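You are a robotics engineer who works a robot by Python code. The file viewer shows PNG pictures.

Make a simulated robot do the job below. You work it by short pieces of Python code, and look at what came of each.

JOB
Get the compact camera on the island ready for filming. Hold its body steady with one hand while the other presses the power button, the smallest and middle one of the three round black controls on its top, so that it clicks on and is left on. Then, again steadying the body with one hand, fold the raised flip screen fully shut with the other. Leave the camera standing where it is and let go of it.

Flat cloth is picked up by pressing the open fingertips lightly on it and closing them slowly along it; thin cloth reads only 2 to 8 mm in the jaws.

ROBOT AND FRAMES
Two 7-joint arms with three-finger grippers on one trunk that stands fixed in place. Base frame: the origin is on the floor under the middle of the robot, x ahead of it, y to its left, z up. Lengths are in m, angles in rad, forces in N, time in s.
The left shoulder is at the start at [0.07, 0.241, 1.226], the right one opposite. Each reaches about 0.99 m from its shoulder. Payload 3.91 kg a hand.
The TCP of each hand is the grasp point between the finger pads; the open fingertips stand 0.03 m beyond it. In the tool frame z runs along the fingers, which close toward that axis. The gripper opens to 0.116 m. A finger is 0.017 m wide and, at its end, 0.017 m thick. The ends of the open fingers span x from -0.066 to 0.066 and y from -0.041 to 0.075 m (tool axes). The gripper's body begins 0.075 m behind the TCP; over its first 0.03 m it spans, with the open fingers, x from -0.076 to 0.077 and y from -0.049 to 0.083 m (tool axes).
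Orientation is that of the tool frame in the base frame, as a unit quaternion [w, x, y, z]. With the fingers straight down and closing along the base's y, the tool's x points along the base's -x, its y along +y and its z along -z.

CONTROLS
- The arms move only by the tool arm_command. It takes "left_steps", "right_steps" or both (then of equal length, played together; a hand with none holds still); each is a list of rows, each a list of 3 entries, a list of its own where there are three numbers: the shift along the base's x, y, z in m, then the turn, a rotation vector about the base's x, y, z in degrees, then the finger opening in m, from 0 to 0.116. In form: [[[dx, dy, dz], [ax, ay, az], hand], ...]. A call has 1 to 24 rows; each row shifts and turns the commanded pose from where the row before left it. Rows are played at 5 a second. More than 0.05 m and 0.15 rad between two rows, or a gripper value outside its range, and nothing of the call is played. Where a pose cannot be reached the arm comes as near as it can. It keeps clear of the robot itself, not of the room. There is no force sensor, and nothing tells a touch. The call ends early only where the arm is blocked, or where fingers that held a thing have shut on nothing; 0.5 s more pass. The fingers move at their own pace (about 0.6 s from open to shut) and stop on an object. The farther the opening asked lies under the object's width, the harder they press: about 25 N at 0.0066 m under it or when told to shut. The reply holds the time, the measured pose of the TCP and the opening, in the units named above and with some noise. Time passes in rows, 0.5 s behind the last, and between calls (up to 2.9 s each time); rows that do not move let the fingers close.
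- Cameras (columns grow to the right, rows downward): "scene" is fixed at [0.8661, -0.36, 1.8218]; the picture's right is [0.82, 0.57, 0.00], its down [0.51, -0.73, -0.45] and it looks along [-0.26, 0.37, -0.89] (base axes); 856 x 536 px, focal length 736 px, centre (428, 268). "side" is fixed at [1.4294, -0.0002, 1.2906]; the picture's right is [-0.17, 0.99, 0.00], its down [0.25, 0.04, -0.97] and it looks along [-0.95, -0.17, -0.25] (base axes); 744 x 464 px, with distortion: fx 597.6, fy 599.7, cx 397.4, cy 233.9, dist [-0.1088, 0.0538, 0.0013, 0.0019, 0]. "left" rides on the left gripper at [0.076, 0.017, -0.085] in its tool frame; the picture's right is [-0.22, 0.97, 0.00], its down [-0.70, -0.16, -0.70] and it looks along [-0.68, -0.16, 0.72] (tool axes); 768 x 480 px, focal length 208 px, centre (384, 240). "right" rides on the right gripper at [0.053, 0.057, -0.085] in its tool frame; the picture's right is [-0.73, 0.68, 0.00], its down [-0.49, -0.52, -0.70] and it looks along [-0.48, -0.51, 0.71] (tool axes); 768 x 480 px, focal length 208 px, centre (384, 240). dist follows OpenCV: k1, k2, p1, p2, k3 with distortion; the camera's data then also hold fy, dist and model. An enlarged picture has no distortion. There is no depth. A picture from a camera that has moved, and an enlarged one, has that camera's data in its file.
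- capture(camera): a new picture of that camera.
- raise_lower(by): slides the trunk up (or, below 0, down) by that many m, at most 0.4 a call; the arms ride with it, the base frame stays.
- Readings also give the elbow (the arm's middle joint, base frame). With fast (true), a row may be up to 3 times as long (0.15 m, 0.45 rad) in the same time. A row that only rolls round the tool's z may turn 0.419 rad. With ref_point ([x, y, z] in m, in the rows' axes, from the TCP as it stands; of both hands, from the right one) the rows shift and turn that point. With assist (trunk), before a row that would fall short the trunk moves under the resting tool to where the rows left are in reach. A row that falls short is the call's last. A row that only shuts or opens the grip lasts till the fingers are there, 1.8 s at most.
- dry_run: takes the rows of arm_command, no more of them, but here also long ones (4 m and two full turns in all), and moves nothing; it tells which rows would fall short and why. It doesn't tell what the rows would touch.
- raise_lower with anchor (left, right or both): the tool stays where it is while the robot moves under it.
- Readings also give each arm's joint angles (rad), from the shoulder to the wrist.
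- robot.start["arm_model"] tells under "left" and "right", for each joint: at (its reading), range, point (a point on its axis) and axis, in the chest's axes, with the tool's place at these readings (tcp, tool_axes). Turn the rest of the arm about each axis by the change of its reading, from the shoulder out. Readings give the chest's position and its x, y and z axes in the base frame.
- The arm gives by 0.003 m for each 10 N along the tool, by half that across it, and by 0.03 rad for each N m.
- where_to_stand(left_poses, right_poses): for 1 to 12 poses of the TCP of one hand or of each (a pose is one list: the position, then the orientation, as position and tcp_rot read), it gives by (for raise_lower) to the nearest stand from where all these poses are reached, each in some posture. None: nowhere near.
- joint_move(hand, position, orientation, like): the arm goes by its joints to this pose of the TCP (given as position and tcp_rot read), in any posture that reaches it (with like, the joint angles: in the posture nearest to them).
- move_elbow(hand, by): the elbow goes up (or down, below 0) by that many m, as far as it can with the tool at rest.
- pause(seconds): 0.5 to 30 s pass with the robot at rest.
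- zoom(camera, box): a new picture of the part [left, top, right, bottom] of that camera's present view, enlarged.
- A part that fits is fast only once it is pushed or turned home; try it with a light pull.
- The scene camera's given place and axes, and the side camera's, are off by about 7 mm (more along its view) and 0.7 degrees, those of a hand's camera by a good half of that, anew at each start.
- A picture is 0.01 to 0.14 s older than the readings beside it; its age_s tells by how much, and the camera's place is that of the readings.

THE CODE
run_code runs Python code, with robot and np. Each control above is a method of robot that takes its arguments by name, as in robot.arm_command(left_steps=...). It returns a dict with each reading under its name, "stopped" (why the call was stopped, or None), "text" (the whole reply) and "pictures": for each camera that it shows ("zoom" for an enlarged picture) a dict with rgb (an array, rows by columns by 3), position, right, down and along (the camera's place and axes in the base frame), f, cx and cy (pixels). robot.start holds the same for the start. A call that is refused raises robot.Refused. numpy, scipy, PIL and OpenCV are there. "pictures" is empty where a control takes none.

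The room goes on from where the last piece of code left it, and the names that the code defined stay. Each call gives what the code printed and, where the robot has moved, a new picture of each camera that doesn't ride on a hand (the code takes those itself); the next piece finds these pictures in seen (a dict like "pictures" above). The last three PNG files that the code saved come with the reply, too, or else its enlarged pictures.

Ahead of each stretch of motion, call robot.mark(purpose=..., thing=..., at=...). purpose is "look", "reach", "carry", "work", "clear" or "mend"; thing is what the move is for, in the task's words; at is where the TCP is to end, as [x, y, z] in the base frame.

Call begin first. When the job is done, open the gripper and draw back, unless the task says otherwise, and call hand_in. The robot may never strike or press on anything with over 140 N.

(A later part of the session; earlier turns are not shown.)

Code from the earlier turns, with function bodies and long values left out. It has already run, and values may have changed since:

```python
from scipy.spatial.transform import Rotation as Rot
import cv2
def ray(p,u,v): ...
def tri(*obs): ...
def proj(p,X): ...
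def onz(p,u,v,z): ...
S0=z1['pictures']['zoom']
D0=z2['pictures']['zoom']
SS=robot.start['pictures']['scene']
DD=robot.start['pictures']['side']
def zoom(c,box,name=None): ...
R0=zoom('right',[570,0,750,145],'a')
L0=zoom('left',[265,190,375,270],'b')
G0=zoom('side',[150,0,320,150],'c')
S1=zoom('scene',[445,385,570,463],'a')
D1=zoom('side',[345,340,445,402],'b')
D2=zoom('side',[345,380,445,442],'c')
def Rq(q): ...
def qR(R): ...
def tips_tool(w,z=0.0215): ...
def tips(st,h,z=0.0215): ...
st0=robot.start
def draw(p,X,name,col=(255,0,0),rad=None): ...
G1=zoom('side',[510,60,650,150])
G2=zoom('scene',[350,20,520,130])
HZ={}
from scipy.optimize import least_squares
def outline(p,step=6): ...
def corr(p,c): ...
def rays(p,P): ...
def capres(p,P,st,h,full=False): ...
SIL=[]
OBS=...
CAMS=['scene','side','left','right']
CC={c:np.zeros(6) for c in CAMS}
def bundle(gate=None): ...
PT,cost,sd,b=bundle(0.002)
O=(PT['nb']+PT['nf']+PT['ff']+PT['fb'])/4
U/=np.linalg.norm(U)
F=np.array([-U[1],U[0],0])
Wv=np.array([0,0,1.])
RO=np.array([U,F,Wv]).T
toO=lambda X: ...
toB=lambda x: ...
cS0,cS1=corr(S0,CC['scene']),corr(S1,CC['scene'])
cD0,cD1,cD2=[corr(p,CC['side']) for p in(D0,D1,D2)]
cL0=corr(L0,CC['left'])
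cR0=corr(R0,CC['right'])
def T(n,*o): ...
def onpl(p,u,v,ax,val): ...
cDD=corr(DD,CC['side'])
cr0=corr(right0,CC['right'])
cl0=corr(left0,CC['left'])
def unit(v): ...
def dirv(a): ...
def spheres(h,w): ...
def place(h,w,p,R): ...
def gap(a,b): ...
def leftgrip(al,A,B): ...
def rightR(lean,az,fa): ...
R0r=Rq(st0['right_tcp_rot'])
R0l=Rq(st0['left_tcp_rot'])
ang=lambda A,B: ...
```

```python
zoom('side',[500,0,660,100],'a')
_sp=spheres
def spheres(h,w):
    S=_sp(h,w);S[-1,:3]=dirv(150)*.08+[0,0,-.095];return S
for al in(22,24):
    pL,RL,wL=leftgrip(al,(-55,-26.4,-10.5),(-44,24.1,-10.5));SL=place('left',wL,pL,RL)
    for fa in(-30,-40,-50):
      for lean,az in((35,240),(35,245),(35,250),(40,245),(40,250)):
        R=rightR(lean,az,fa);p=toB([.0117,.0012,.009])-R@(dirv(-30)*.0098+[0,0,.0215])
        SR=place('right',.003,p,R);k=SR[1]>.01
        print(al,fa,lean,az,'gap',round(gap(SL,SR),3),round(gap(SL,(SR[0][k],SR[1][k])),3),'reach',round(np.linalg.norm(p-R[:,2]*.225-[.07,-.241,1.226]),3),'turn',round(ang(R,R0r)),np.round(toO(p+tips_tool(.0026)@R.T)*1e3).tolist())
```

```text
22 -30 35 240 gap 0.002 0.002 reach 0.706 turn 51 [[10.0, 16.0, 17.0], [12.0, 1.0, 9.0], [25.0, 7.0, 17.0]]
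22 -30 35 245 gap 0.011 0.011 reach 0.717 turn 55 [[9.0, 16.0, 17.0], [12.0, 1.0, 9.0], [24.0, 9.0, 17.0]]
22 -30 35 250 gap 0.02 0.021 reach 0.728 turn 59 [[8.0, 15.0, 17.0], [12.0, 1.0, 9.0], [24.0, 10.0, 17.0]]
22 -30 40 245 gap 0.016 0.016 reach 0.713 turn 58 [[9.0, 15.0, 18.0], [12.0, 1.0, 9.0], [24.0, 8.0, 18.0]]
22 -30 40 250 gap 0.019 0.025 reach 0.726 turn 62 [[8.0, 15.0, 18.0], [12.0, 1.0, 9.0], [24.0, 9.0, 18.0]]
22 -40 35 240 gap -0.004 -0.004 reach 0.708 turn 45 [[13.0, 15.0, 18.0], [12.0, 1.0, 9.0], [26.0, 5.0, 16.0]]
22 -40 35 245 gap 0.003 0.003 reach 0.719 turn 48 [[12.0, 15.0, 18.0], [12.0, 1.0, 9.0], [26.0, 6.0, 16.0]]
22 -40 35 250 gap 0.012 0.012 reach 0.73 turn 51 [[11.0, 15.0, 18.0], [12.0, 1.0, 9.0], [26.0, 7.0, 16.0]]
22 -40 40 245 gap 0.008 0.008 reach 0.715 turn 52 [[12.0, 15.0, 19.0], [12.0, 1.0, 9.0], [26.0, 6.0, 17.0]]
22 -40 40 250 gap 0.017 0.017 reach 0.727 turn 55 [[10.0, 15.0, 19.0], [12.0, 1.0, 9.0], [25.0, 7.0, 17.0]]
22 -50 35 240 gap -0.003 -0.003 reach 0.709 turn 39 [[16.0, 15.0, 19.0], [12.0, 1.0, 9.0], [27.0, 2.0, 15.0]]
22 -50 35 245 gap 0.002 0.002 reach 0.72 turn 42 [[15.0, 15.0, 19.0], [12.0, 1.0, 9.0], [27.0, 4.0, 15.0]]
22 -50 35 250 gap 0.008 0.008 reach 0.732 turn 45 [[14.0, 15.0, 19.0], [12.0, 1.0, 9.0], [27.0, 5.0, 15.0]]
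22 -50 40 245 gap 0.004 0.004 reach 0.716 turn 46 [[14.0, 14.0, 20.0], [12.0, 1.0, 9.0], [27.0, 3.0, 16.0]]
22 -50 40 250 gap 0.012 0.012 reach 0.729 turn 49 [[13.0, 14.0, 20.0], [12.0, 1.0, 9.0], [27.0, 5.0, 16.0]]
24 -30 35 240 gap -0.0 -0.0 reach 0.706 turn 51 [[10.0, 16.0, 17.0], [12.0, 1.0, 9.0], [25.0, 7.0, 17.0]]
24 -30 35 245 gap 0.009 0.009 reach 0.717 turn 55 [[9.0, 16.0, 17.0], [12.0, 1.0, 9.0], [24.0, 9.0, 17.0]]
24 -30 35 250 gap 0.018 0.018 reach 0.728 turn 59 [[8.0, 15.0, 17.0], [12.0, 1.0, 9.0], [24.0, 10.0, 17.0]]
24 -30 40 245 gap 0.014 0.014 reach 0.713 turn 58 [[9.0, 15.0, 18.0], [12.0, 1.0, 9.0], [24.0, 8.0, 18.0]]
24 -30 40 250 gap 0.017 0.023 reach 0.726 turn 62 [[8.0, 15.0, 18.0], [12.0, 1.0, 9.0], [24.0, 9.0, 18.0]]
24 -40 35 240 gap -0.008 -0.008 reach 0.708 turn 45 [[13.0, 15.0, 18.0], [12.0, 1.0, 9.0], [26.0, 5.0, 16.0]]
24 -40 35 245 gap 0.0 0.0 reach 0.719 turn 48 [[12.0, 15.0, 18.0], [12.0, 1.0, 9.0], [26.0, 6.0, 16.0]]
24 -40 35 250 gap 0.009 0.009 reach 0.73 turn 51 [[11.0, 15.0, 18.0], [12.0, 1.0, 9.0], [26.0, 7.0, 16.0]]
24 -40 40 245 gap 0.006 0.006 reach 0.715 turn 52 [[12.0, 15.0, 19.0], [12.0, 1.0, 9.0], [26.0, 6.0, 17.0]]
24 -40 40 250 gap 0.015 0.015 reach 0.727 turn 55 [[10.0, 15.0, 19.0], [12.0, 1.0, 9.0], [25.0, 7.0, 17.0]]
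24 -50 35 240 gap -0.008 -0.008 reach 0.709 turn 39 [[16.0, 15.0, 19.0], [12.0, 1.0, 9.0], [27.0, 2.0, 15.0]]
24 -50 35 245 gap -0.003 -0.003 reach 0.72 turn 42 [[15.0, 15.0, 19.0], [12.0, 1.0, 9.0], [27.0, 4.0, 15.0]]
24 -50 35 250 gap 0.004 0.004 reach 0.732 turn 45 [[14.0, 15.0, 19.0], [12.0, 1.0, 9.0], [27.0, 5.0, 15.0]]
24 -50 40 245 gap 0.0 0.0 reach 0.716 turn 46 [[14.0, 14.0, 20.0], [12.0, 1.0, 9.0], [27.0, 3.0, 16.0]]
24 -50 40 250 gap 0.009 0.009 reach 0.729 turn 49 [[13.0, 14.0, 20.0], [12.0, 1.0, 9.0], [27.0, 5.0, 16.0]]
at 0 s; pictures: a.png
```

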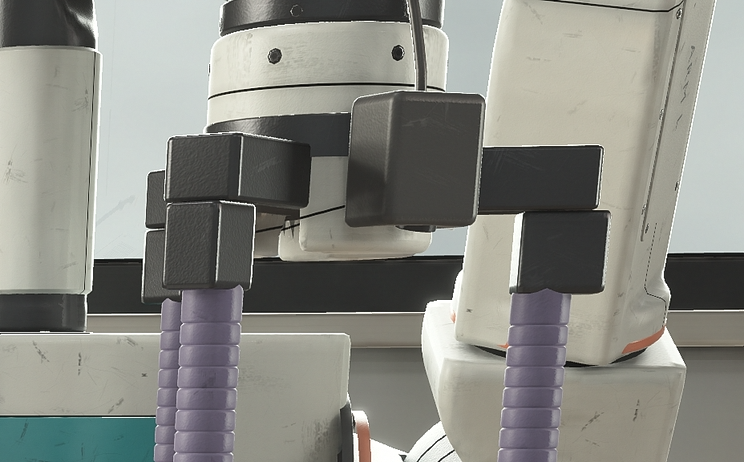

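```python
AL=23
pL,RL,wL=leftgrip(AL,(-55,-26.4,-10.5),(-44,24.1,-10.5))
RP=rightR(37,250,-28)
TIP=dirv(-30)*.0098+[0,0,.0215]
CMD={h:[np.array(st0[h+'_position']),Rq(st0[h+'_tcp_rot']),0.116] for h in('left','right')}
ease=lambda t:t*t*(3-2*t)
def path(a,b,n,via=None,e=ease):
    rv=Rot.from_matrix(b[1]@a[1].T).as_rotvec();out=[]
    for i in range(1,n+1):
        t=e(i/n)
        p=a[0]+(b[0]-a[0])*t if via is None else (1-t)**2*a[0]+2*t*(1-t)*via+t*t*b[0]
        out.append([p,Rot.from_rotvec(rv*t).as_matrix()@a[1],a[2]+(b[2]-a[2])*t])
    return out
def rows(a,P):
    out=[]
    for b in P:
        out.append([(b[0]-a[0]).tolist(),np.degrees(Rot.from_matrix(b[1]@a[1].T).as_rotvec()).tolist(),float(np.clip(b[2],0,.116))]);a=b
    return out
def play(**kw):
    global ST
    ST=robot.arm_command(**{h+'_steps':rows(CMD[h],P) for h,P in kw.items()})
    for h,P in kw.items(): CMD[h]=list(P[-1])
    print('stopped',ST['stopped'],'clock',ST['clock'])
    for h in CMD: print(h,'err mm',np.round((np.array(ST[h+'_position'])-CMD[h][0])@RO*1e3,1),'deg',round(ang(Rq(ST[h+'_tcp_rot']),CMD[h][1]),2),'w',ST[h+'_width'],'tips',np.round(toO(tips(ST,h))*1e3,1).tolist())
    return ST
preL=[pL-RL[:,2]*.025,RL,.064]
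PL=path(CMD['left'],preL,15,via=preL[0]-RL[:,2]*.09+[0,0,.04])
print(max(np.linalg.norm(r[0]) for r in rows(CMD['left'],PL)),max(np.linalg.norm(r[1]) for r in rows(CMD['left'],PL)))
print(robot.dry_run(left_steps=rows(CMD['left'],PL+[[pL,RL,.06]]))['text'])
hov=[toB([.0117,.0012,.03])-RP@TIP,RP,0.]
prs=[toB([.0117,.0012,.007])-RP@TIP,RP,0.]
PR=path(CMD['right'],hov,15,via=hov[0]+[-.03,-.03,.12])
print(robot.dry_run(left_steps=rows(CMD['left'],PL+[[pL,RL,.04]]),right_steps=rows(CMD['right'],PR+[prs]))['text'])
```

```text
0.04076956760744837 7.11202661420003
every row is in reach
every row is in reach
at 0 s; pictures: scene, side
```

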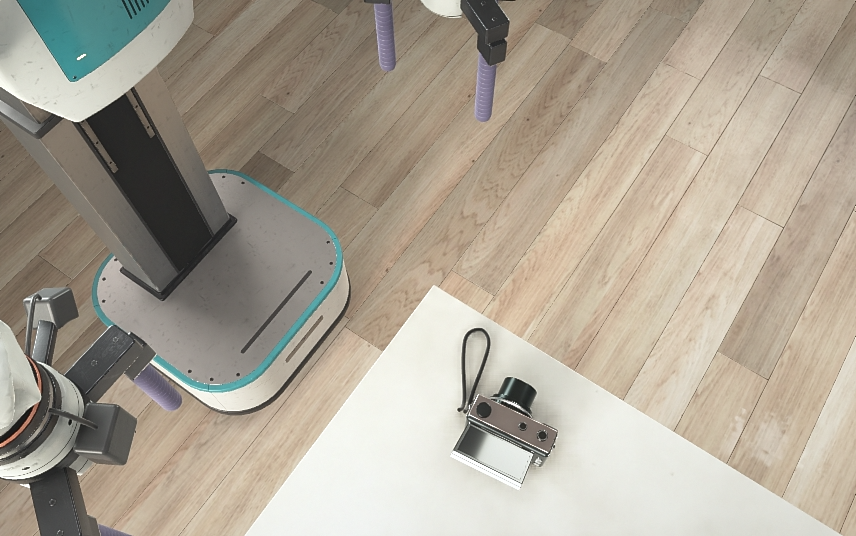

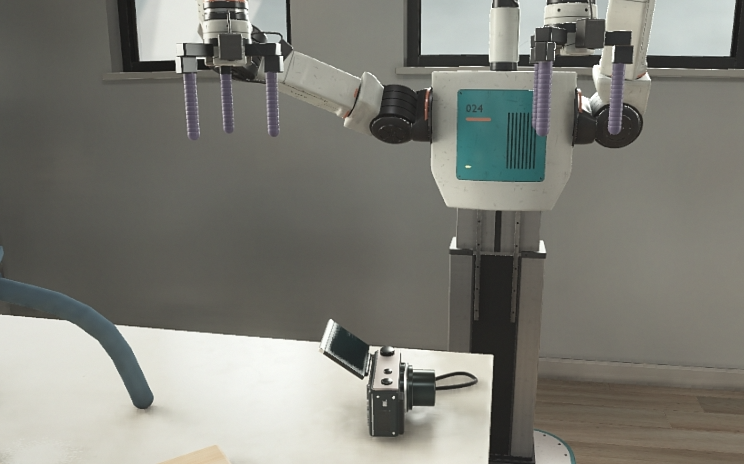

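```python
robot.mark(purpose='reach',thing='camera body',at=pL.tolist())
play(left=PL)
print(ST['text'])
S2=zoom('scene',[410,350,570,470]);D3=zoom('side',[315,305,455,400]);L1=robot.capture(camera='left')['pictures']['left']
draw(corr(S2,CC['scene']),tips(ST,'left'),'a',rad=.0085);draw(corr(D3,CC['side']),tips(ST,'left'),'b',rad=.0085);draw(corr(L1,CC['left']),tips(ST,'left'),'c')
```

```text
stopped None clock 6.2
left err mm [-2.2  4.3  0.9] deg 0.24 w 0.065 tips [[-68.9, 43.2, -5.0], [-84.0, -26.2, -5.0], [-52.7, 3.4, 51.5]]
right err mm [ 0.1 -0.3  0. ] deg 0.0 w 0.116 tips [[-253.4, -180.0, 251.7], [-324.5, -270.6, 251.8], [-210.4, -286.9, 251.3]]
clock: 6.2
left_position: [0.725, -0.122, 0.9974]
left_tcp_rot: [0.526, -0.187, 0.814, -0.162]
left_width: 0.065
left_joint angles: [1.857, -0.026, 0.918, 1.587, -2.215, -1.354, 3.021]
left_elbow: [0.4306, 0.2058, 1.3112]
right_position: [0.5882, -0.401, 1.2482]
right_tcp_rot: [-0.002, 0.0, 1.0, 0.001]
right_width: 0.116
right_joint angles: [2.337, 1.026, 1.145, 1.536, 1.096, 2.306, 2.772]
right_elbow: [0.2326, -0.5402, 1.3663]
left joints allow a turn about the tool's z of: [1.745, -0.873]
trunk travel left (down, up): [-0.763, 0.077]
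chest position: [0.0058, -0.003, 1.2256]
chest axes: [[1.0, 0.0, -0.0043], [0.0, 1.0, 0.0021], [0.0043, -0.0021, 1.0]]
at 6 s; pictures: scene, side, a.png, b.png, c.png
```

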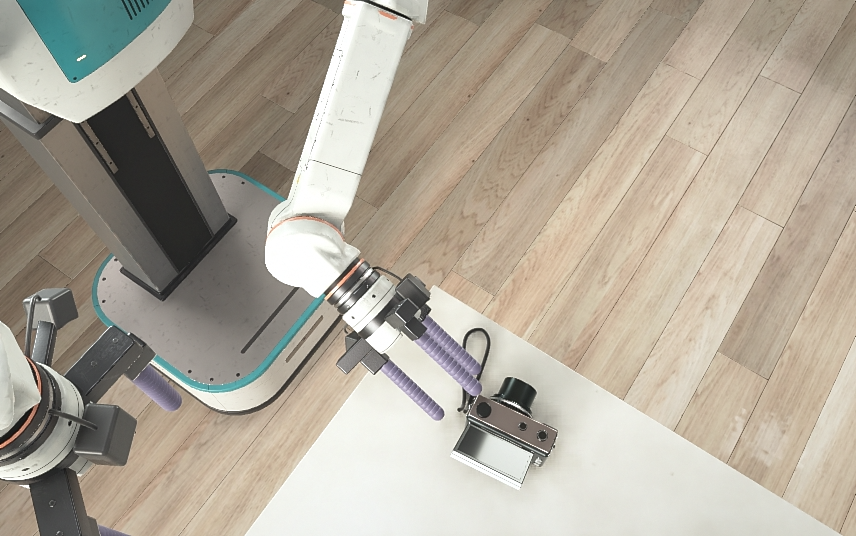

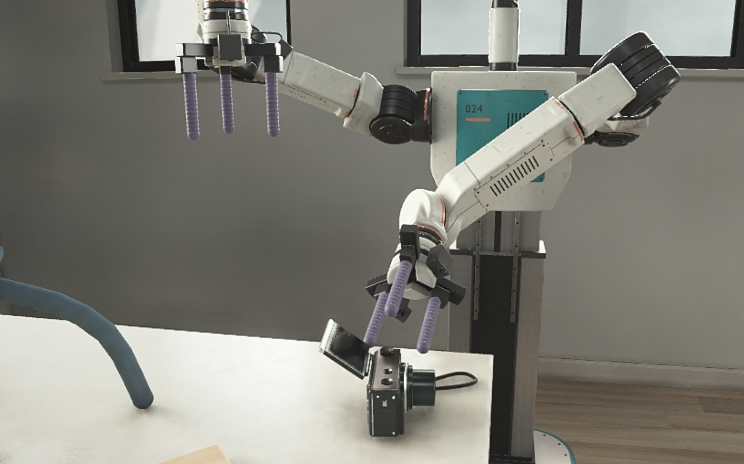

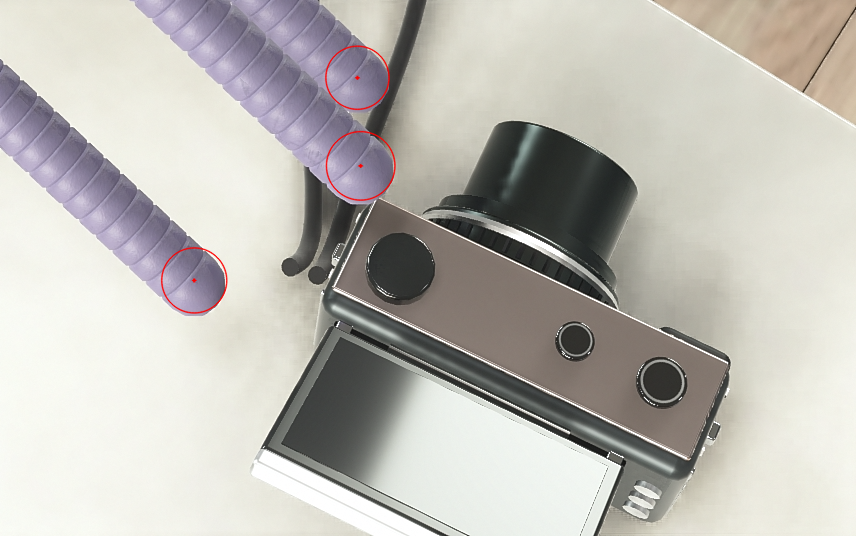

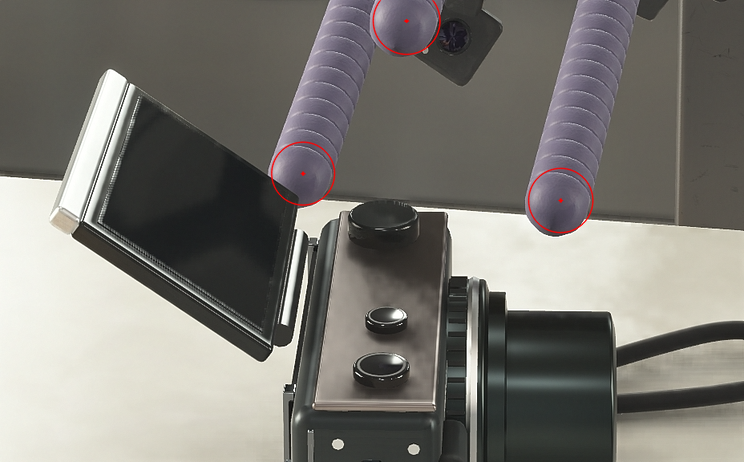

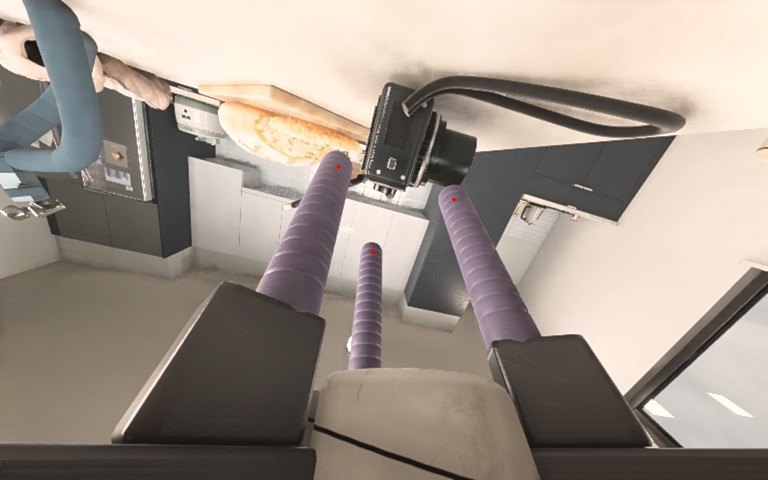

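```python
r=robot.capture(camera='left');print(r['text'])
def fk(h,q,st):
    m=robot.start['arm_model'][h];R=np.eye(3);t=np.zeros(3);el=None
    for i in range(7):
        Ri=Rot.from_rotvec(unit(m['axis'][i])*(q[i]-m['at'][i])).as_matrix();p=np.array(m['point'][i])
        if i==3: el=R@p+t
        t=t+R@(p-Ri@p);R=R@Ri
    C=np.array(st['chest axes']).T;c=np.array(st['chest position'])
    return C@(R@m['tcp']+t)+c,C@R@np.array(m['tool_axes']).T,C@el+c
q=np.array(ST['left_joint angles']);p,R,el=fk('left',q,ST);print(p,ang(R,Rq(ST['left_tcp_rot'])),el)
def ik(h,p,R,q0,st,ez=None):
    def f(q):
        a,b,e=fk(h,q,st);return np.r_[(a-p)*10,Rot.from_matrix(b@R.T).as_rotvec(),(q-q0)*1e-3,0 if ez is None else (e[2]-ez)]
    s=least_squares(f,q0);return s.x,s.cost
for ez in(1.38,1.34,1.31,1.28,1.25,1.2,1.15):
    print(ez,ik('left',preL[0],RL,q,ST,ez)[0],ik('left',pL,RL,q,ST,ez)[0])
```

```text
taken
[ 0.722  -0.122   1.0011] 0.3420982489047913 [0.4311 0.2044 1.3112]
1.38 [ 2.1119 -0.3288  0.5794  1.5532 -2.0877 -1.0599  3.2608] [ 2.1721 -0.5498  0.3457  1.4642 -2.0543 -0.815   3.3797]
1.34 [ 1.9528 -0.1372  0.7831  1.5532 -2.1601 -1.2449  3.1053] [ 1.9647 -0.2102  0.6912  1.4639 -2.1556 -1.1309  3.1168]
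1.31 [ 1.8556 -0.0507  0.9002  1.5532 -2.2099 -1.3308  3.0197] [ 1.8623 -0.1041  0.8318  1.464  -2.2141 -1.2317  3.0164]
1.28 [ 1.764   0.0142  1.0078  1.5532 -2.2595 -1.3973  2.9419] [ 1.7686 -0.0287  0.9538  1.464  -2.2699 -1.3051  2.9303]
1.25 [ 1.6745  0.0644  1.111   1.5532 -2.3102 -1.4508  2.8672] [ 1.678   0.0281  1.0679  1.464  -2.3255 -1.3623  2.8499]
1.2 [ 1.526   0.1228  1.2797  1.5532 -2.3995 -1.5181  2.7433] [ 1.5284  0.0933  1.2512  1.464  -2.4215 -1.4328  2.7192]
1.15 [ 1.3751  0.1541  1.4493  1.5532 -2.4975 -1.5629  2.614 ] [ 1.3767  0.1284  1.4335  1.464  -2.5251 -1.4789  2.5846]
at 6 s; pictures: none, as the robot has not moved
```

```python
def rep(ST):
    print('stopped',ST['stopped'],'clock',ST['clock'])
    for h in CMD: print(h,'err mm',np.round((np.array(ST[h+'_position'])-CMD[h][0])@RO*1e3,1),'deg',round(ang(Rq(ST[h+'_tcp_rot']),CMD[h][1]),2),'w',ST[h+'_width'],'tips',np.round(toO(tips(ST,h))*1e3,1).tolist(),ST[h+'_joint angles'])
ST=robot.move_elbow(hand='left',by=-0.05);rep(ST)
S2=zoom('scene',[410,350,570,470]);D3=zoom('side',[315,295,465,395]);L1=zoom('left',[290,70,510,280])
draw(corr(S2,CC['scene']),tips(ST,'left'),'a',rad=.0085);draw(corr(D3,CC['side']),tips(ST,'left'),'b',rad=.0085)
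box=[toB(np.array([u,f,w])/1e3) for u in(-52,52) for f in(-18.5,15.6) for w in(-1,-61)]
draw(corr(L1,CC['left']),list(tips(ST,'left'))+box+[toB([-.0537,-.0005,-.0135])],'c')
```

```text
stopped None clock 7.0
left err mm [-2.2  4.4  0.6] deg 0.23 w 0.065 tips [[-68.8, 43.3, -5.3], [-84.0, -26.1, -5.3], [-52.7, 3.4, 51.2]] [1.726, 0.056, 1.065, 1.585, -2.279, -1.443, 2.913]
right err mm [0.4 0.2 0.1] deg 0.0 w 0.116 tips [[-253.0, -179.4, 251.8], [-324.1, -270.0, 251.9], [-210.1, -286.3, 251.4]] [2.335, 1.028, 1.145, 1.538, 1.096, 2.304, 2.773]
at 7 s; pictures: scene, side, a.png, b.png, c.png
```

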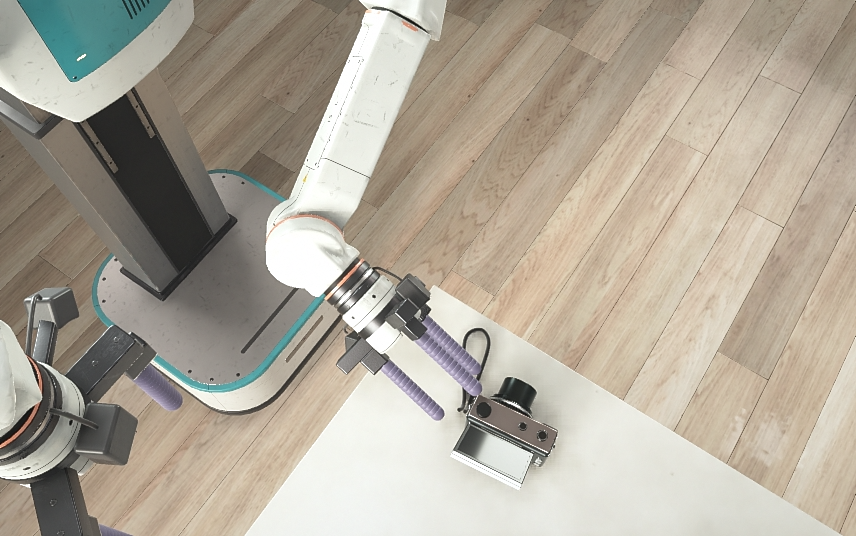

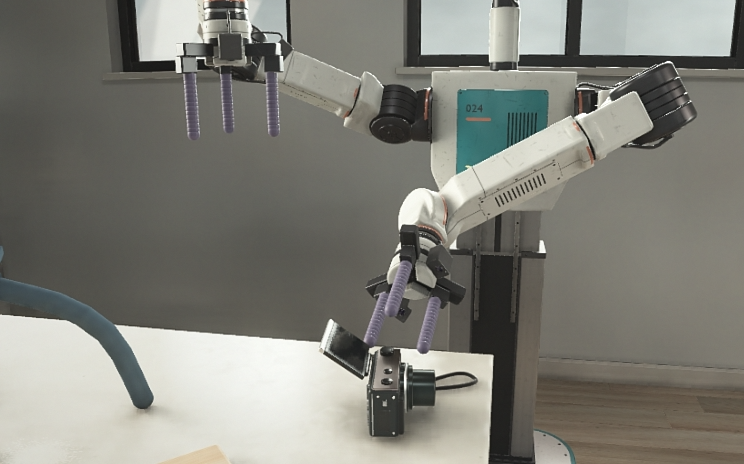

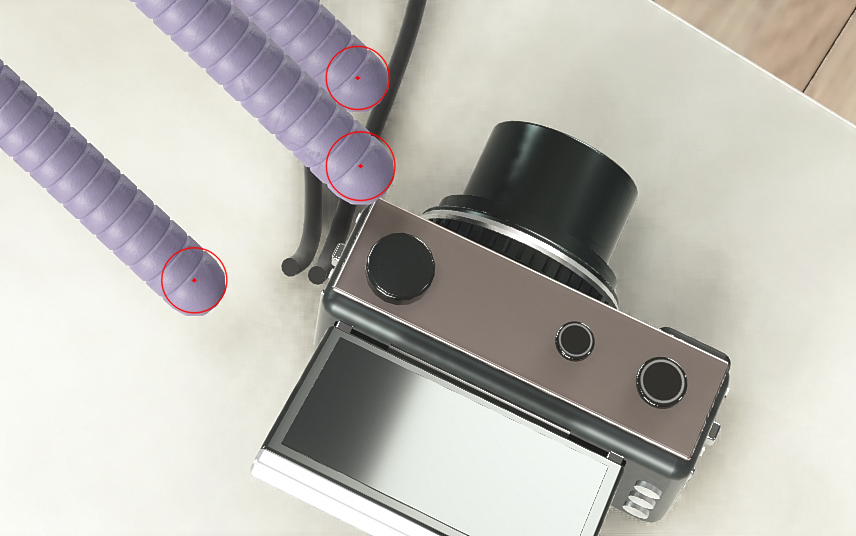

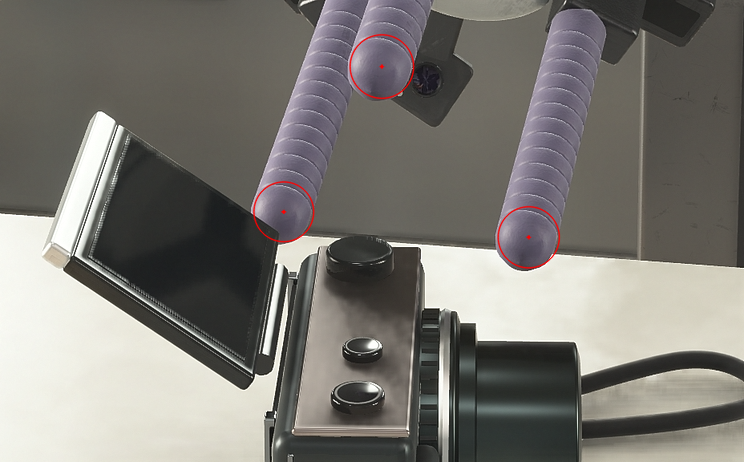

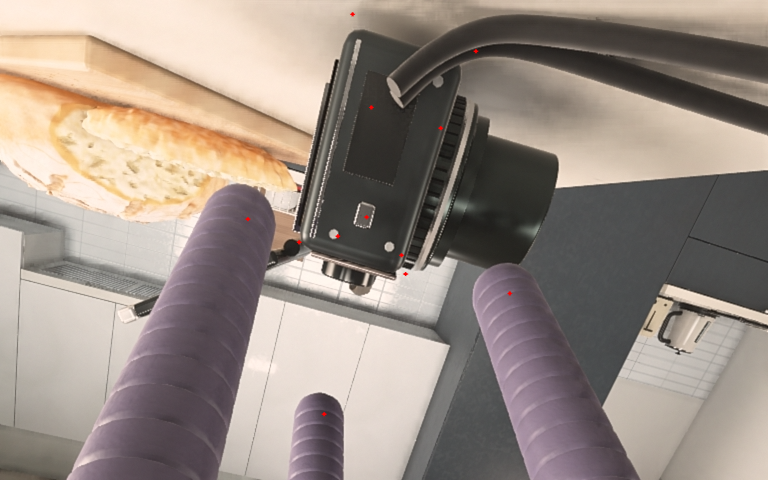

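```python
R1=zoom('right',[540,0,750,145])
for cam,p in(('scene',S2),('side',D3),('left',L1)): SIL.append([cam,p,'left',ST,outline(p)])
OBS['lug-']=[('scene',S1,171,149),('left',L0,336,155),('right',R0,339,99),('left',L1,364.5,216)]
OBS['strap1']=[('scene',S1,97,170),('left',L0,337,83),('left',L1,394,88)]
OBS.pop('corner')
PT,cost,sd,b=bundle(0.0015);print(cost,sd,b)
for k,v in PT.items(): print(k,toO(v)*1000)
print(CC)
O=(PT['nb']+PT['nf']+PT['ff']+PT['fb'])/4
U=PT['nb']+PT['nf']-PT['ff']-PT['fb'];U[2]=0;U/=np.linalg.norm(U);F=np.array([-U[1],U[0],0]);RO=np.array([U,F,Wv]).T
print(O,np.degrees(np.arctan2(U[1],U[0])),toO(PT['power']))
cL1=corr(L1,CC['left'])
for n,uv,ax,val in[('back',(322,140),0,-48),('front',(436,165),0,-48),('bottom',(385,37),0,-50),('hinge',(291,247),0,-30.5),('rail top',(297,231),0,-44),('rail bot',(329,85),0,-44)]: print(n,onpl(cL1,*uv,ax,val))
L2=zoom('left',[340,130,460,210])
draw(corr(S2,CC['scene']),tips(ST,'left'),'a',rad=.0085);draw(corr(R1,CC['right']),tips(ST,'left'),'b');draw(corr(L2,CC['left']),[],'c')
```

```text
57.35301785881754 [0.0004 0.0002 0.0004] [-0.0009 -0.0004 -0.0003 -0.0005 -0.0005 -0.0002 -0.0001 -0.0003 -0.0001 -0.0001 -0.0002 -0.0001 -0.0001 -0.0002  0.0007]
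power [11.7516  1.7556  2.3361]
shutter [35.6858  1.816   2.4721]
dial [-36.4713  -1.4497   5.5865]
nb [ 49.4718 -13.0193  -0.2422]
nf [49.6646 14.2352 -0.1706]
ff [-49.4883  14.3894   0.4116]
fb [-49.4599 -13.1812   0.4815]
lug- [-53.6499  -0.1178 -13.4929]
strap1 [-66.4509  -0.4827 -44.324 ]
{'scene': array([-0.0012,  0.0054,  0.0084,  0.007 , -0.0029,  0.0073]), 'side': array([ 0.0013, -0.0026, -0.0061,  0.0071, -0.0026,  0.0015]), 'left': array([-0.0018,  0.0004, -0.0038, -0.0003, -0.0016,  0.0007]), 'right': array([-0.0002, -0.0004,  0.0027, -0.0007, -0.0072, -0.003 ])}
[ 0.8135 -0.1199  0.9752] 8.124868210706016 [0.0117 0.0011 0.0022]
back [-48.  -19.7 -30.6]
front [-48.   14.5 -32.9]
bottom [-50.  -9. -59.]
hinge [-30.5 -24.9   3. ]
rail top [-44.  -21.6  -3.6]
rail bot [-44.  -22.1 -45.5]
at 7 s; pictures: a.png, b.png, c.png
```

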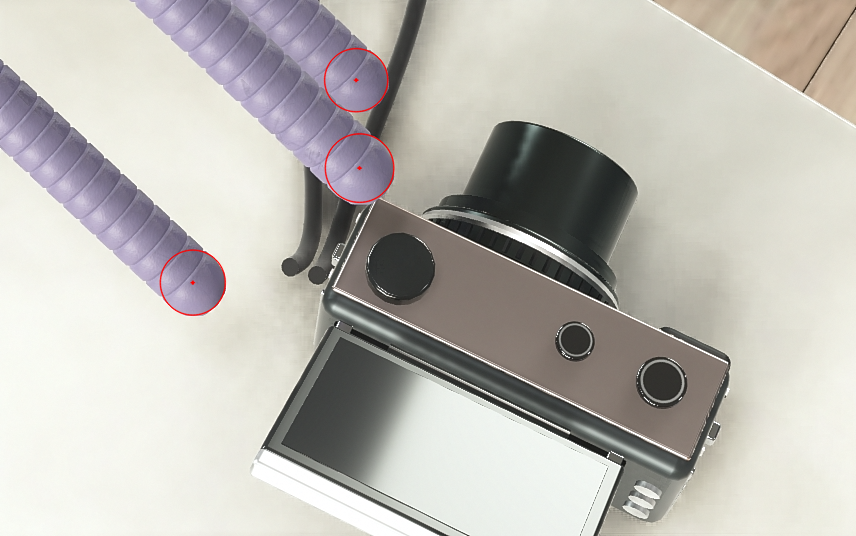

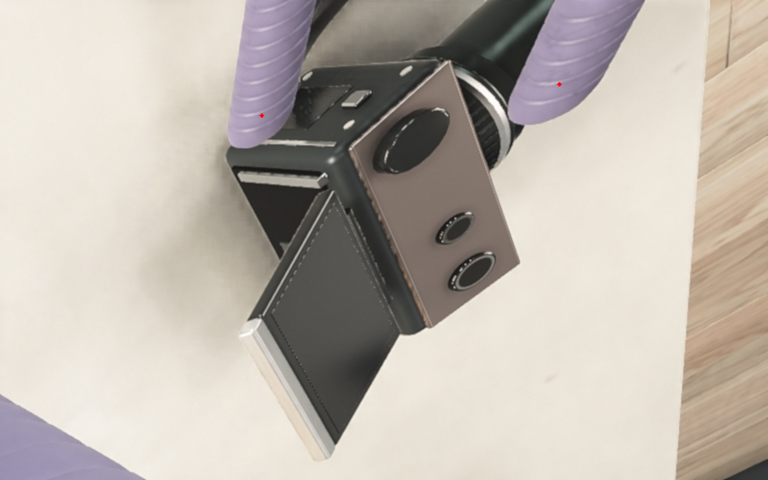

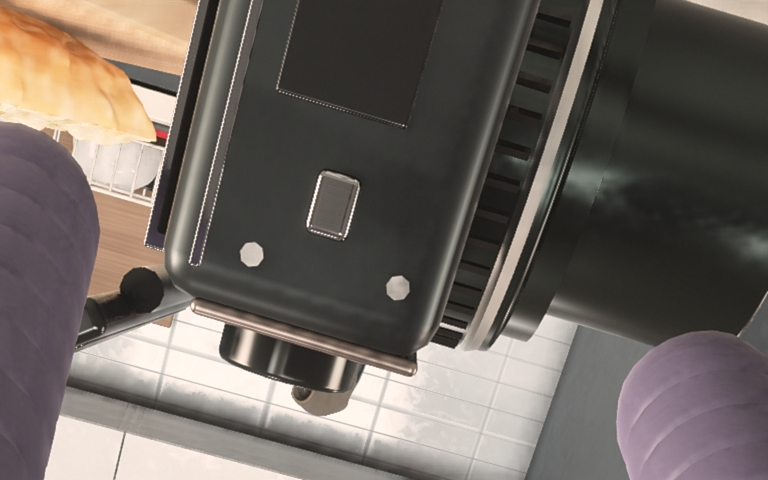

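```python
pL,RL,wL=leftgrip(AL,(-54.9,-26.3,-11),(-44,23.5,-11));print(wL)
CMD['left']=[np.array(ST['left_position']),Rq(ST['left_tcp_rot']),.064]
play(left=path(CMD['left'],[pL,RL,.054],5))
def views(h,st=None):
    global S2,D3,HC
    st=st or ST
    S2=corr(zoom('scene',[430,370,570,495]),CC['scene']);D3=corr(zoom('side',[310,310,460,440]),CC['side']);HC=corr(zoom('left',[290,70,510,240]),CC['left'])
    draw(S2,tips(st,h),'a',rad=.0085);draw(D3,tips(st,h),'b',rad=.0085);draw(HC,tips(st,h),'c')
views('left')
```

```text
0.041865383149465134
stopped None clock 8.7
left err mm [ 0.3 -2.5  0.4] deg 0.21 w 0.0545 tips [[-43.6, 26.5, -13.4], [-56.9, -33.9, -13.4], [-29.9, -8.1, 36.0]]
right err mm [ 0.1 -0.2  0. ] deg 0.0 w 0.116 tips [[-253.4, -180.5, 251.6], [-324.5, -271.1, 251.7], [-210.5, -287.4, 251.2]]
at 9 s; pictures: scene, side, a.png, b.png, c.png
```

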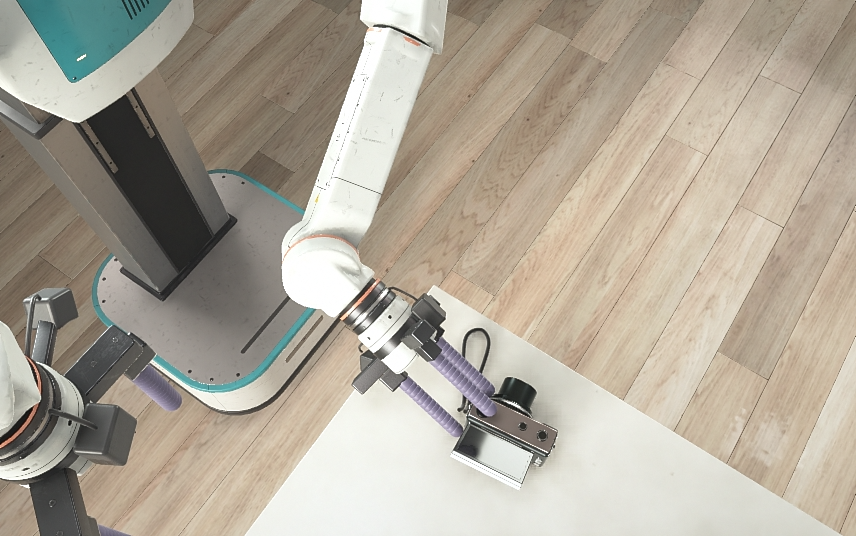

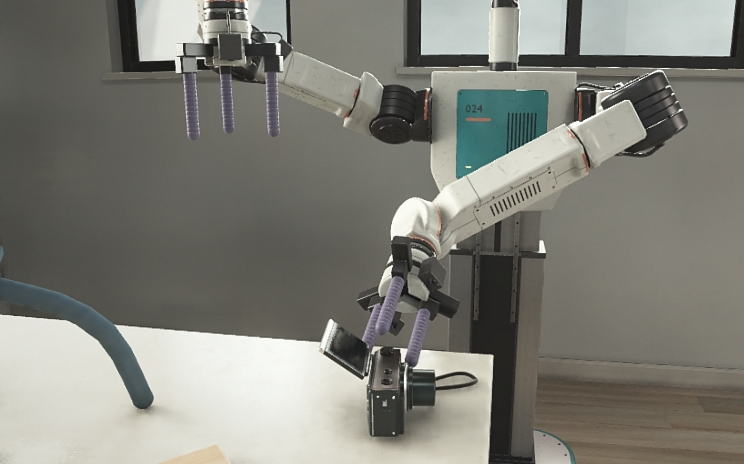

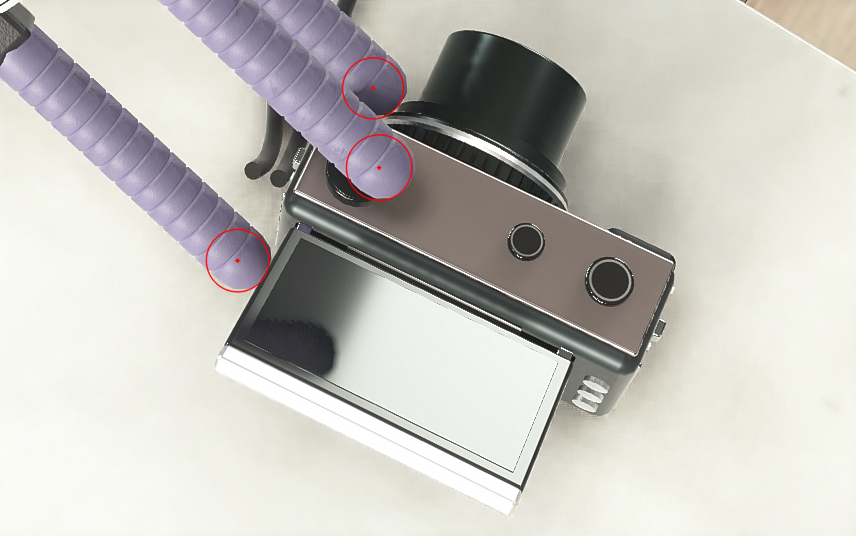

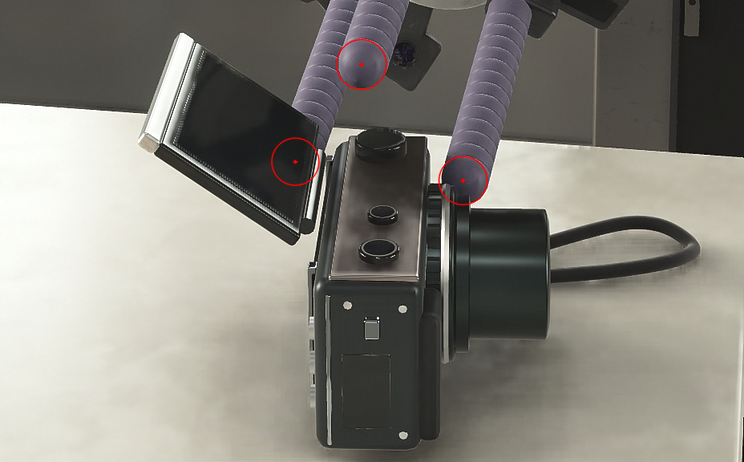

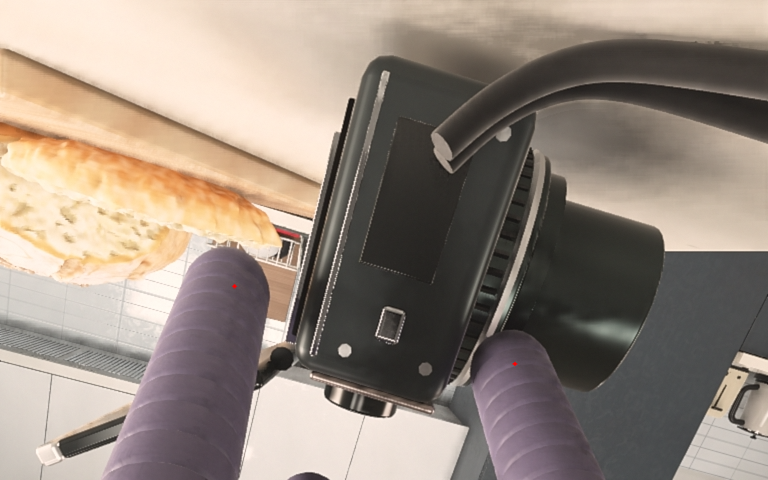

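```python
CMD['left'][0]=np.array(ST['left_position'])
play(left=[[pL,RL,.050],[pL,RL,.046]])
e=(np.array(ST['left_position'])-pL)
if np.linalg.norm(e)<0.0013:
    play(left=[[pL,RL,.042],[pL,RL,.038],[pL,RL,.038]])
views('left')
```

```text
stopped None clock 9.5
left err mm [-0.1 -0.8  0.6] deg 0.17 w 0.0456 tips [[-44.0, 24.4, -11.2], [-55.7, -28.6, -11.2], [-32.1, -6.1, 32.1]]
right err mm [ 0.2 -0.3 -0.1] deg 0.0 w 0.116 tips [[-253.3, -180.6, 251.5], [-324.4, -271.2, 251.6], [-210.4, -287.5, 251.1]]
stopped None clock 10.6
left err mm [-0.1 -0.8  0.4] deg 0.18 w 0.042 tips [[-44.1, 22.8, -10.6], [-55.1, -27.1, -10.7], [-32.7, -5.9, 30.1]]
right err mm [ 0.1 -0.2  0. ] deg 0.0 w 0.116 tips [[-253.4, -180.5, 251.6], [-324.5, -271.1, 251.7], [-210.5, -287.4, 251.2]]
at 11 s; pictures: scene, side, a.png, b.png, c.png
```

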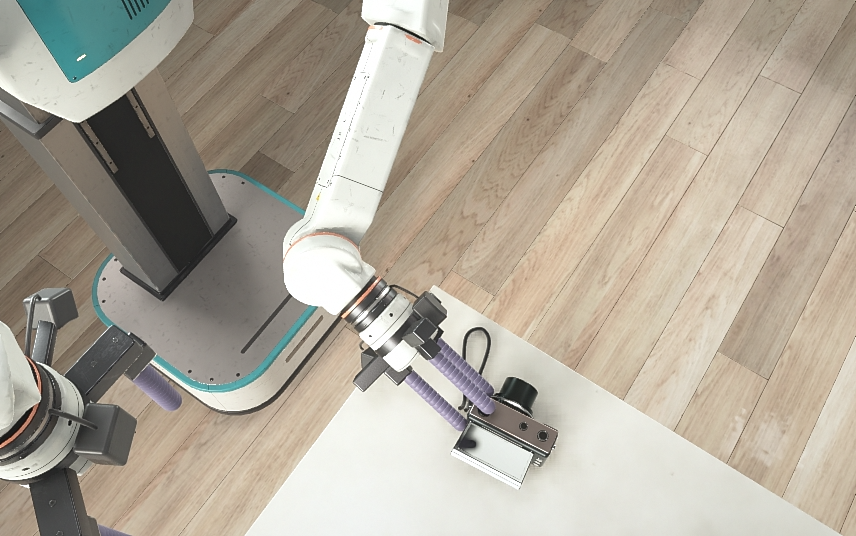

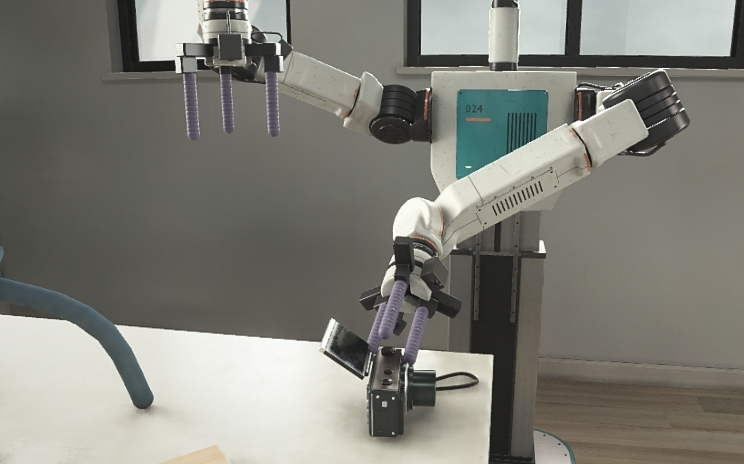

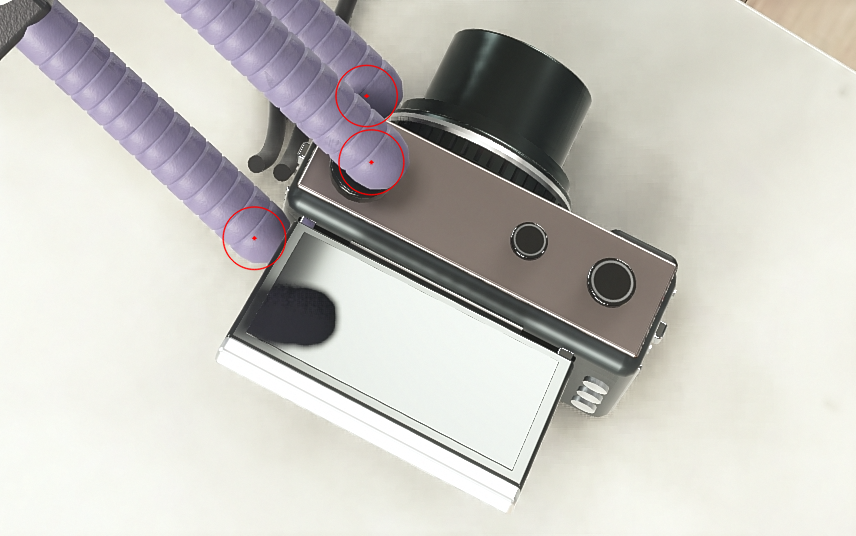

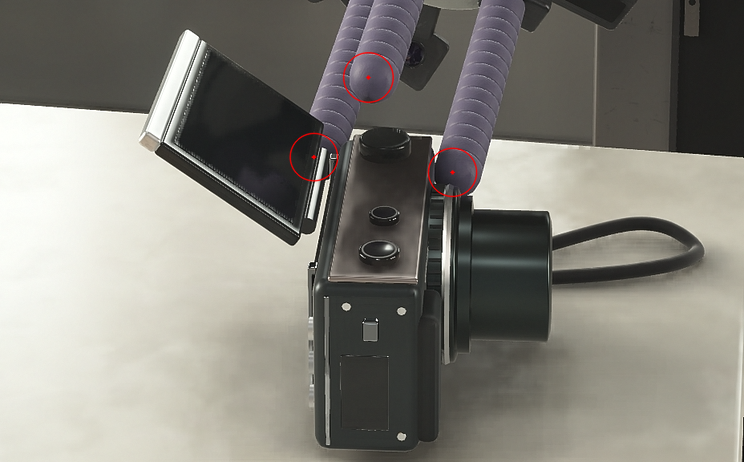

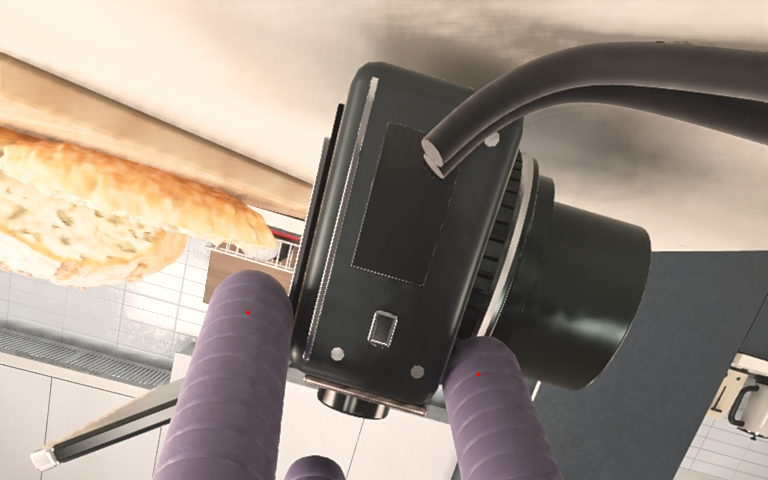

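```python
S4=corr(zoom('scene',[445,385,570,463],'a'),CC['scene']);D4=corr(zoom('side',[345,340,445,402],'b'),CC['side']);R4=corr(zoom('right',[560,0,720,140],'c'),CC['right'])
def fit_fingers(h,pics,st,each=False):
    Ps=[]
    for p in pics:
        P=outline(p,3);r,s=capres(p,P,st,h,True);Ps.append(P[(s<.05)&(np.abs(r)<.0025)])
    def f(x):
        s=dict(st);s[h+'_position']=np.array(st[h+'_position'])+x[:3];s[h+'_width']=st[h+'_width']+x[3]
        return np.r_[np.concatenate([capres(p,P,s,h)+.0002 for p,P in zip(pics,Ps)]),x[3]*.3]/.0003
    x=least_squares(f,np.zeros(4),loss='cauchy',x_scale=.001).x
    s=dict(st);s[h+'_position']=np.array(st[h+'_position'])+x[:3];s[h+'_width']=st[h+'_width']+x[3]
    print('seen-read mm',x[:3]@RO*1e3,x[3]*1e3,np.round(toO(tips(s,h))*1e3,1).tolist());return s
sL=fit_fingers('left',[S2,D3,R4],ST)
```

```text
seen-read mm [0.8432 1.7921 0.4865] -0.11686289246059543 [[-43.3, 24.6, -10.1], [-54.3, -25.2, -10.1], [-31.9, -4.2, 30.5]]
at 11 s; pictures: a.png, b.png, c.png
```

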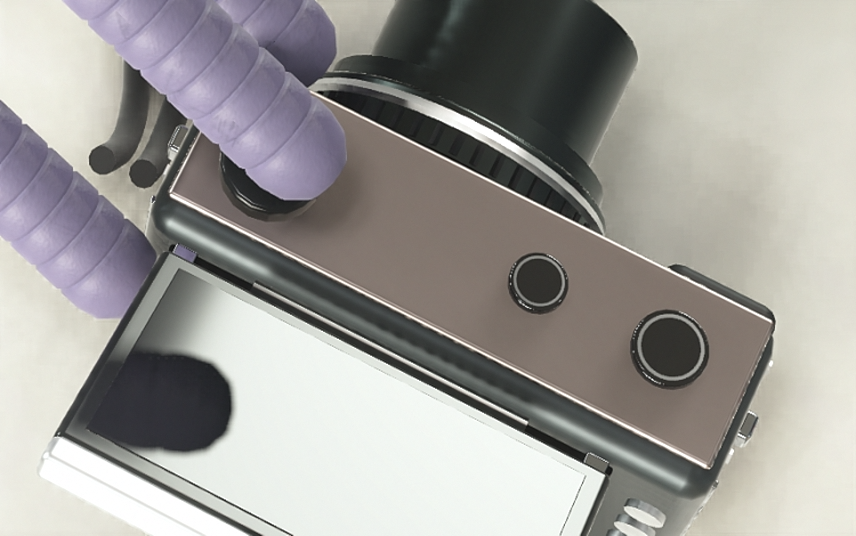

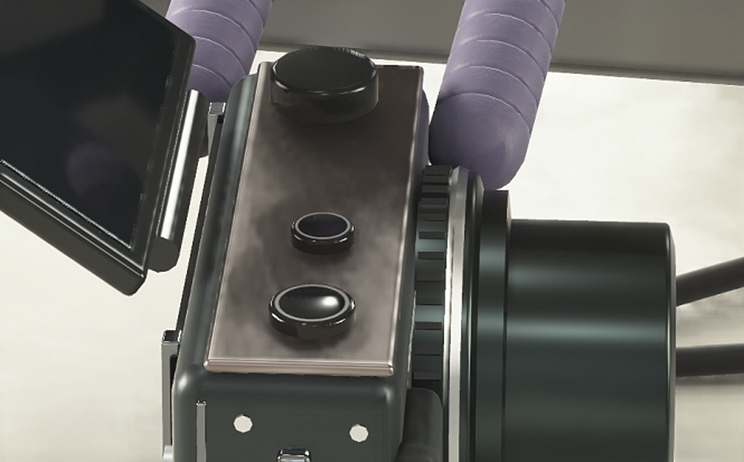

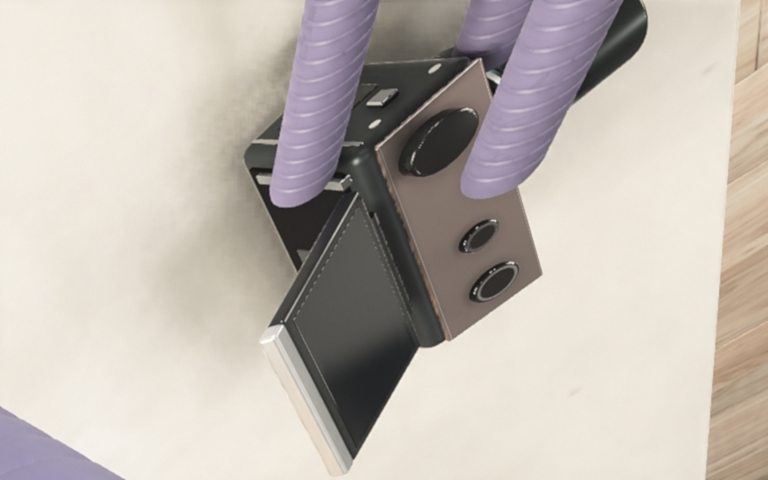

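```python
MOD={k:toO(v) for k,v in PT.items()}
def repose(obs):
    global O,RO
    def f(x):
        R=Rot.from_rotvec([0,0,x[3]]).as_matrix()@RO
        return np.concatenate([proj(p,O+x[:3]+R@MOD[k])-[u,v] for k,p,u,v in obs])
    s=least_squares(f,np.zeros(4),x_scale=.001);x=s.x
    print('moved mm',x[:3]@RO*1e3,'deg',np.degrees(x[3]),'px',np.abs(s.fun).max())
    O=O+x[:3];RO=Rot.from_rotvec([0,0,x[3]]).as_matrix()@RO
O_start,RO_start=O.copy(),RO.copy()
repose([('power',S4,540,279),('shutter',S4,671,345),('nb',S4,710,468),('nf',S4,775,323),('fb',S4,170,194),('power',D4,323,226),('shutter',D4,311,303),('nb',D4,205,361),('nf',D4,392,366),('ff',D4,423,67),('fb',D4,260,63)])
print(np.round(toO(tips(sL,'left'))*1e3,1))
RP=rightR(37,251,-28)
hov=[toB([.0117,.0011,.026])-RP@TIP,RP,0.]
CMD['right'][0]=np.array(ST['right_position'])
PR=path(CMD['right'],hov,16,via=hov[0]+[-.005,-.06,.11])
for i,p in enumerate(PR): p[2]=max(0,.116*(1-(i+1)/8))
SL=place('left',.042,sL['left_position'],Rq(sL['left_tcp_rot']))
def scr(th,rho,n=0,u=0):
    t=np.radians(th);return np.array([u,-.0235-rho*np.cos(t)+n*np.sin(t),.0025+rho*np.sin(t)+n*np.cos(t)])
SC=(np.array([toB(scr(36,r,0,u)) for r in np.linspace(0,.06,11) for u in np.linspace(-.043,.033,11)]),np.full(121,.004))
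print([(round(gap(SL,place('right',max(p[2],.003),p[0],p[1])),3),round(gap(SC,place('right',max(p[2],.003),p[0],p[1])),3)) for p in PR])
print(max(np.linalg.norm(r[0]) for r in rows(CMD['right'],PR)))
dr=robot.dry_run(right_steps=rows(CMD['right'],PR+[[hov[0]-[0,0,.02],RP,0]]))['text'];print(dr)
ok=min(min(gap(SL,place('right',max(p[2],.003),p[0],p[1])),gap(SC,place('right',max(p[2],.003),p[0],p[1]))) for p in PR)>.012
if ok and 'every row' in dr:
    robot.mark(purpose='reach',thing='power button',at=hov[0].tolist())
    play(right=PR);rep(ST);views('right')
```

```text
moved mm [0.6567 0.8203 0.0495] deg -1.346793973693205 px 2.5016186538935017
[[-44.5  22.7 -10.1]
 [-54.3 -27.3 -10.2]
 [-32.4  -5.7  30.5]]
[(np.float64(0.221), np.float64(0.303)), (np.float64(0.215), np.float64(0.288)), (np.float64(0.202), np.float64(0.263)), (np.float64(0.182), np.float64(0.232)), (np.float64(0.151), np.float64(0.197)), (np.float64(0.122), np.float64(0.16)), (np.float64(0.099), np.float64(0.123)), (np.float64(0.086), np.float64(0.092)), (np.float64(0.08), np.float64(0.065)), (np.float64(0.061), np.float64(0.048)), (np.float64(0.043), np.float64(0.04)), (np.float64(0.03), np.float64(0.035)), (np.float64(0.025), np.float64(0.029)), (np.float64(0.022), np.float64(0.025)), (np.float64(0.021), np.float64(0.022)), (np.float64(0.021), np.float64(0.021))]
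0.045381466412506115
every row is in reach
stopped None clock 14.3
left err mm [-0.  -0.9  0.3] deg 0.21 w 0.042 tips [[-45.2, 20.9, -10.6], [-54.9, -29.3, -10.8], [-33.1, -7.6, 30.0]]
right err mm [ 0.1 -1.2 -0.4] deg 0.48 w 0.0091 tips [[4.9, 15.9, 35.2], [11.2, -2.5, 23.6], [26.4, 9.0, 35.8]]
stopped None clock 14.3
left err mm [-0.  -0.9  0.3] deg 0.21 w 0.042 tips [[-45.2, 20.9, -10.6], [-54.9, -29.3, -10.8], [-33.1, -7.6, 30.0]] [1.696, 0.028, 1.059, 1.484, -2.314, -1.372, 2.862]
right err mm [ 0.1 -1.2 -0.4] deg 0.48 w 0.0091 tips [[4.9, 15.9, 35.2], [11.2, -2.5, 23.6], [26.4, 9.0, 35.8]] [1.518, 0.454, 1.637, 0.853, 1.646, 1.433, 2.161]
at 14 s; pictures: scene, side, a.png, b.png, c.png
```

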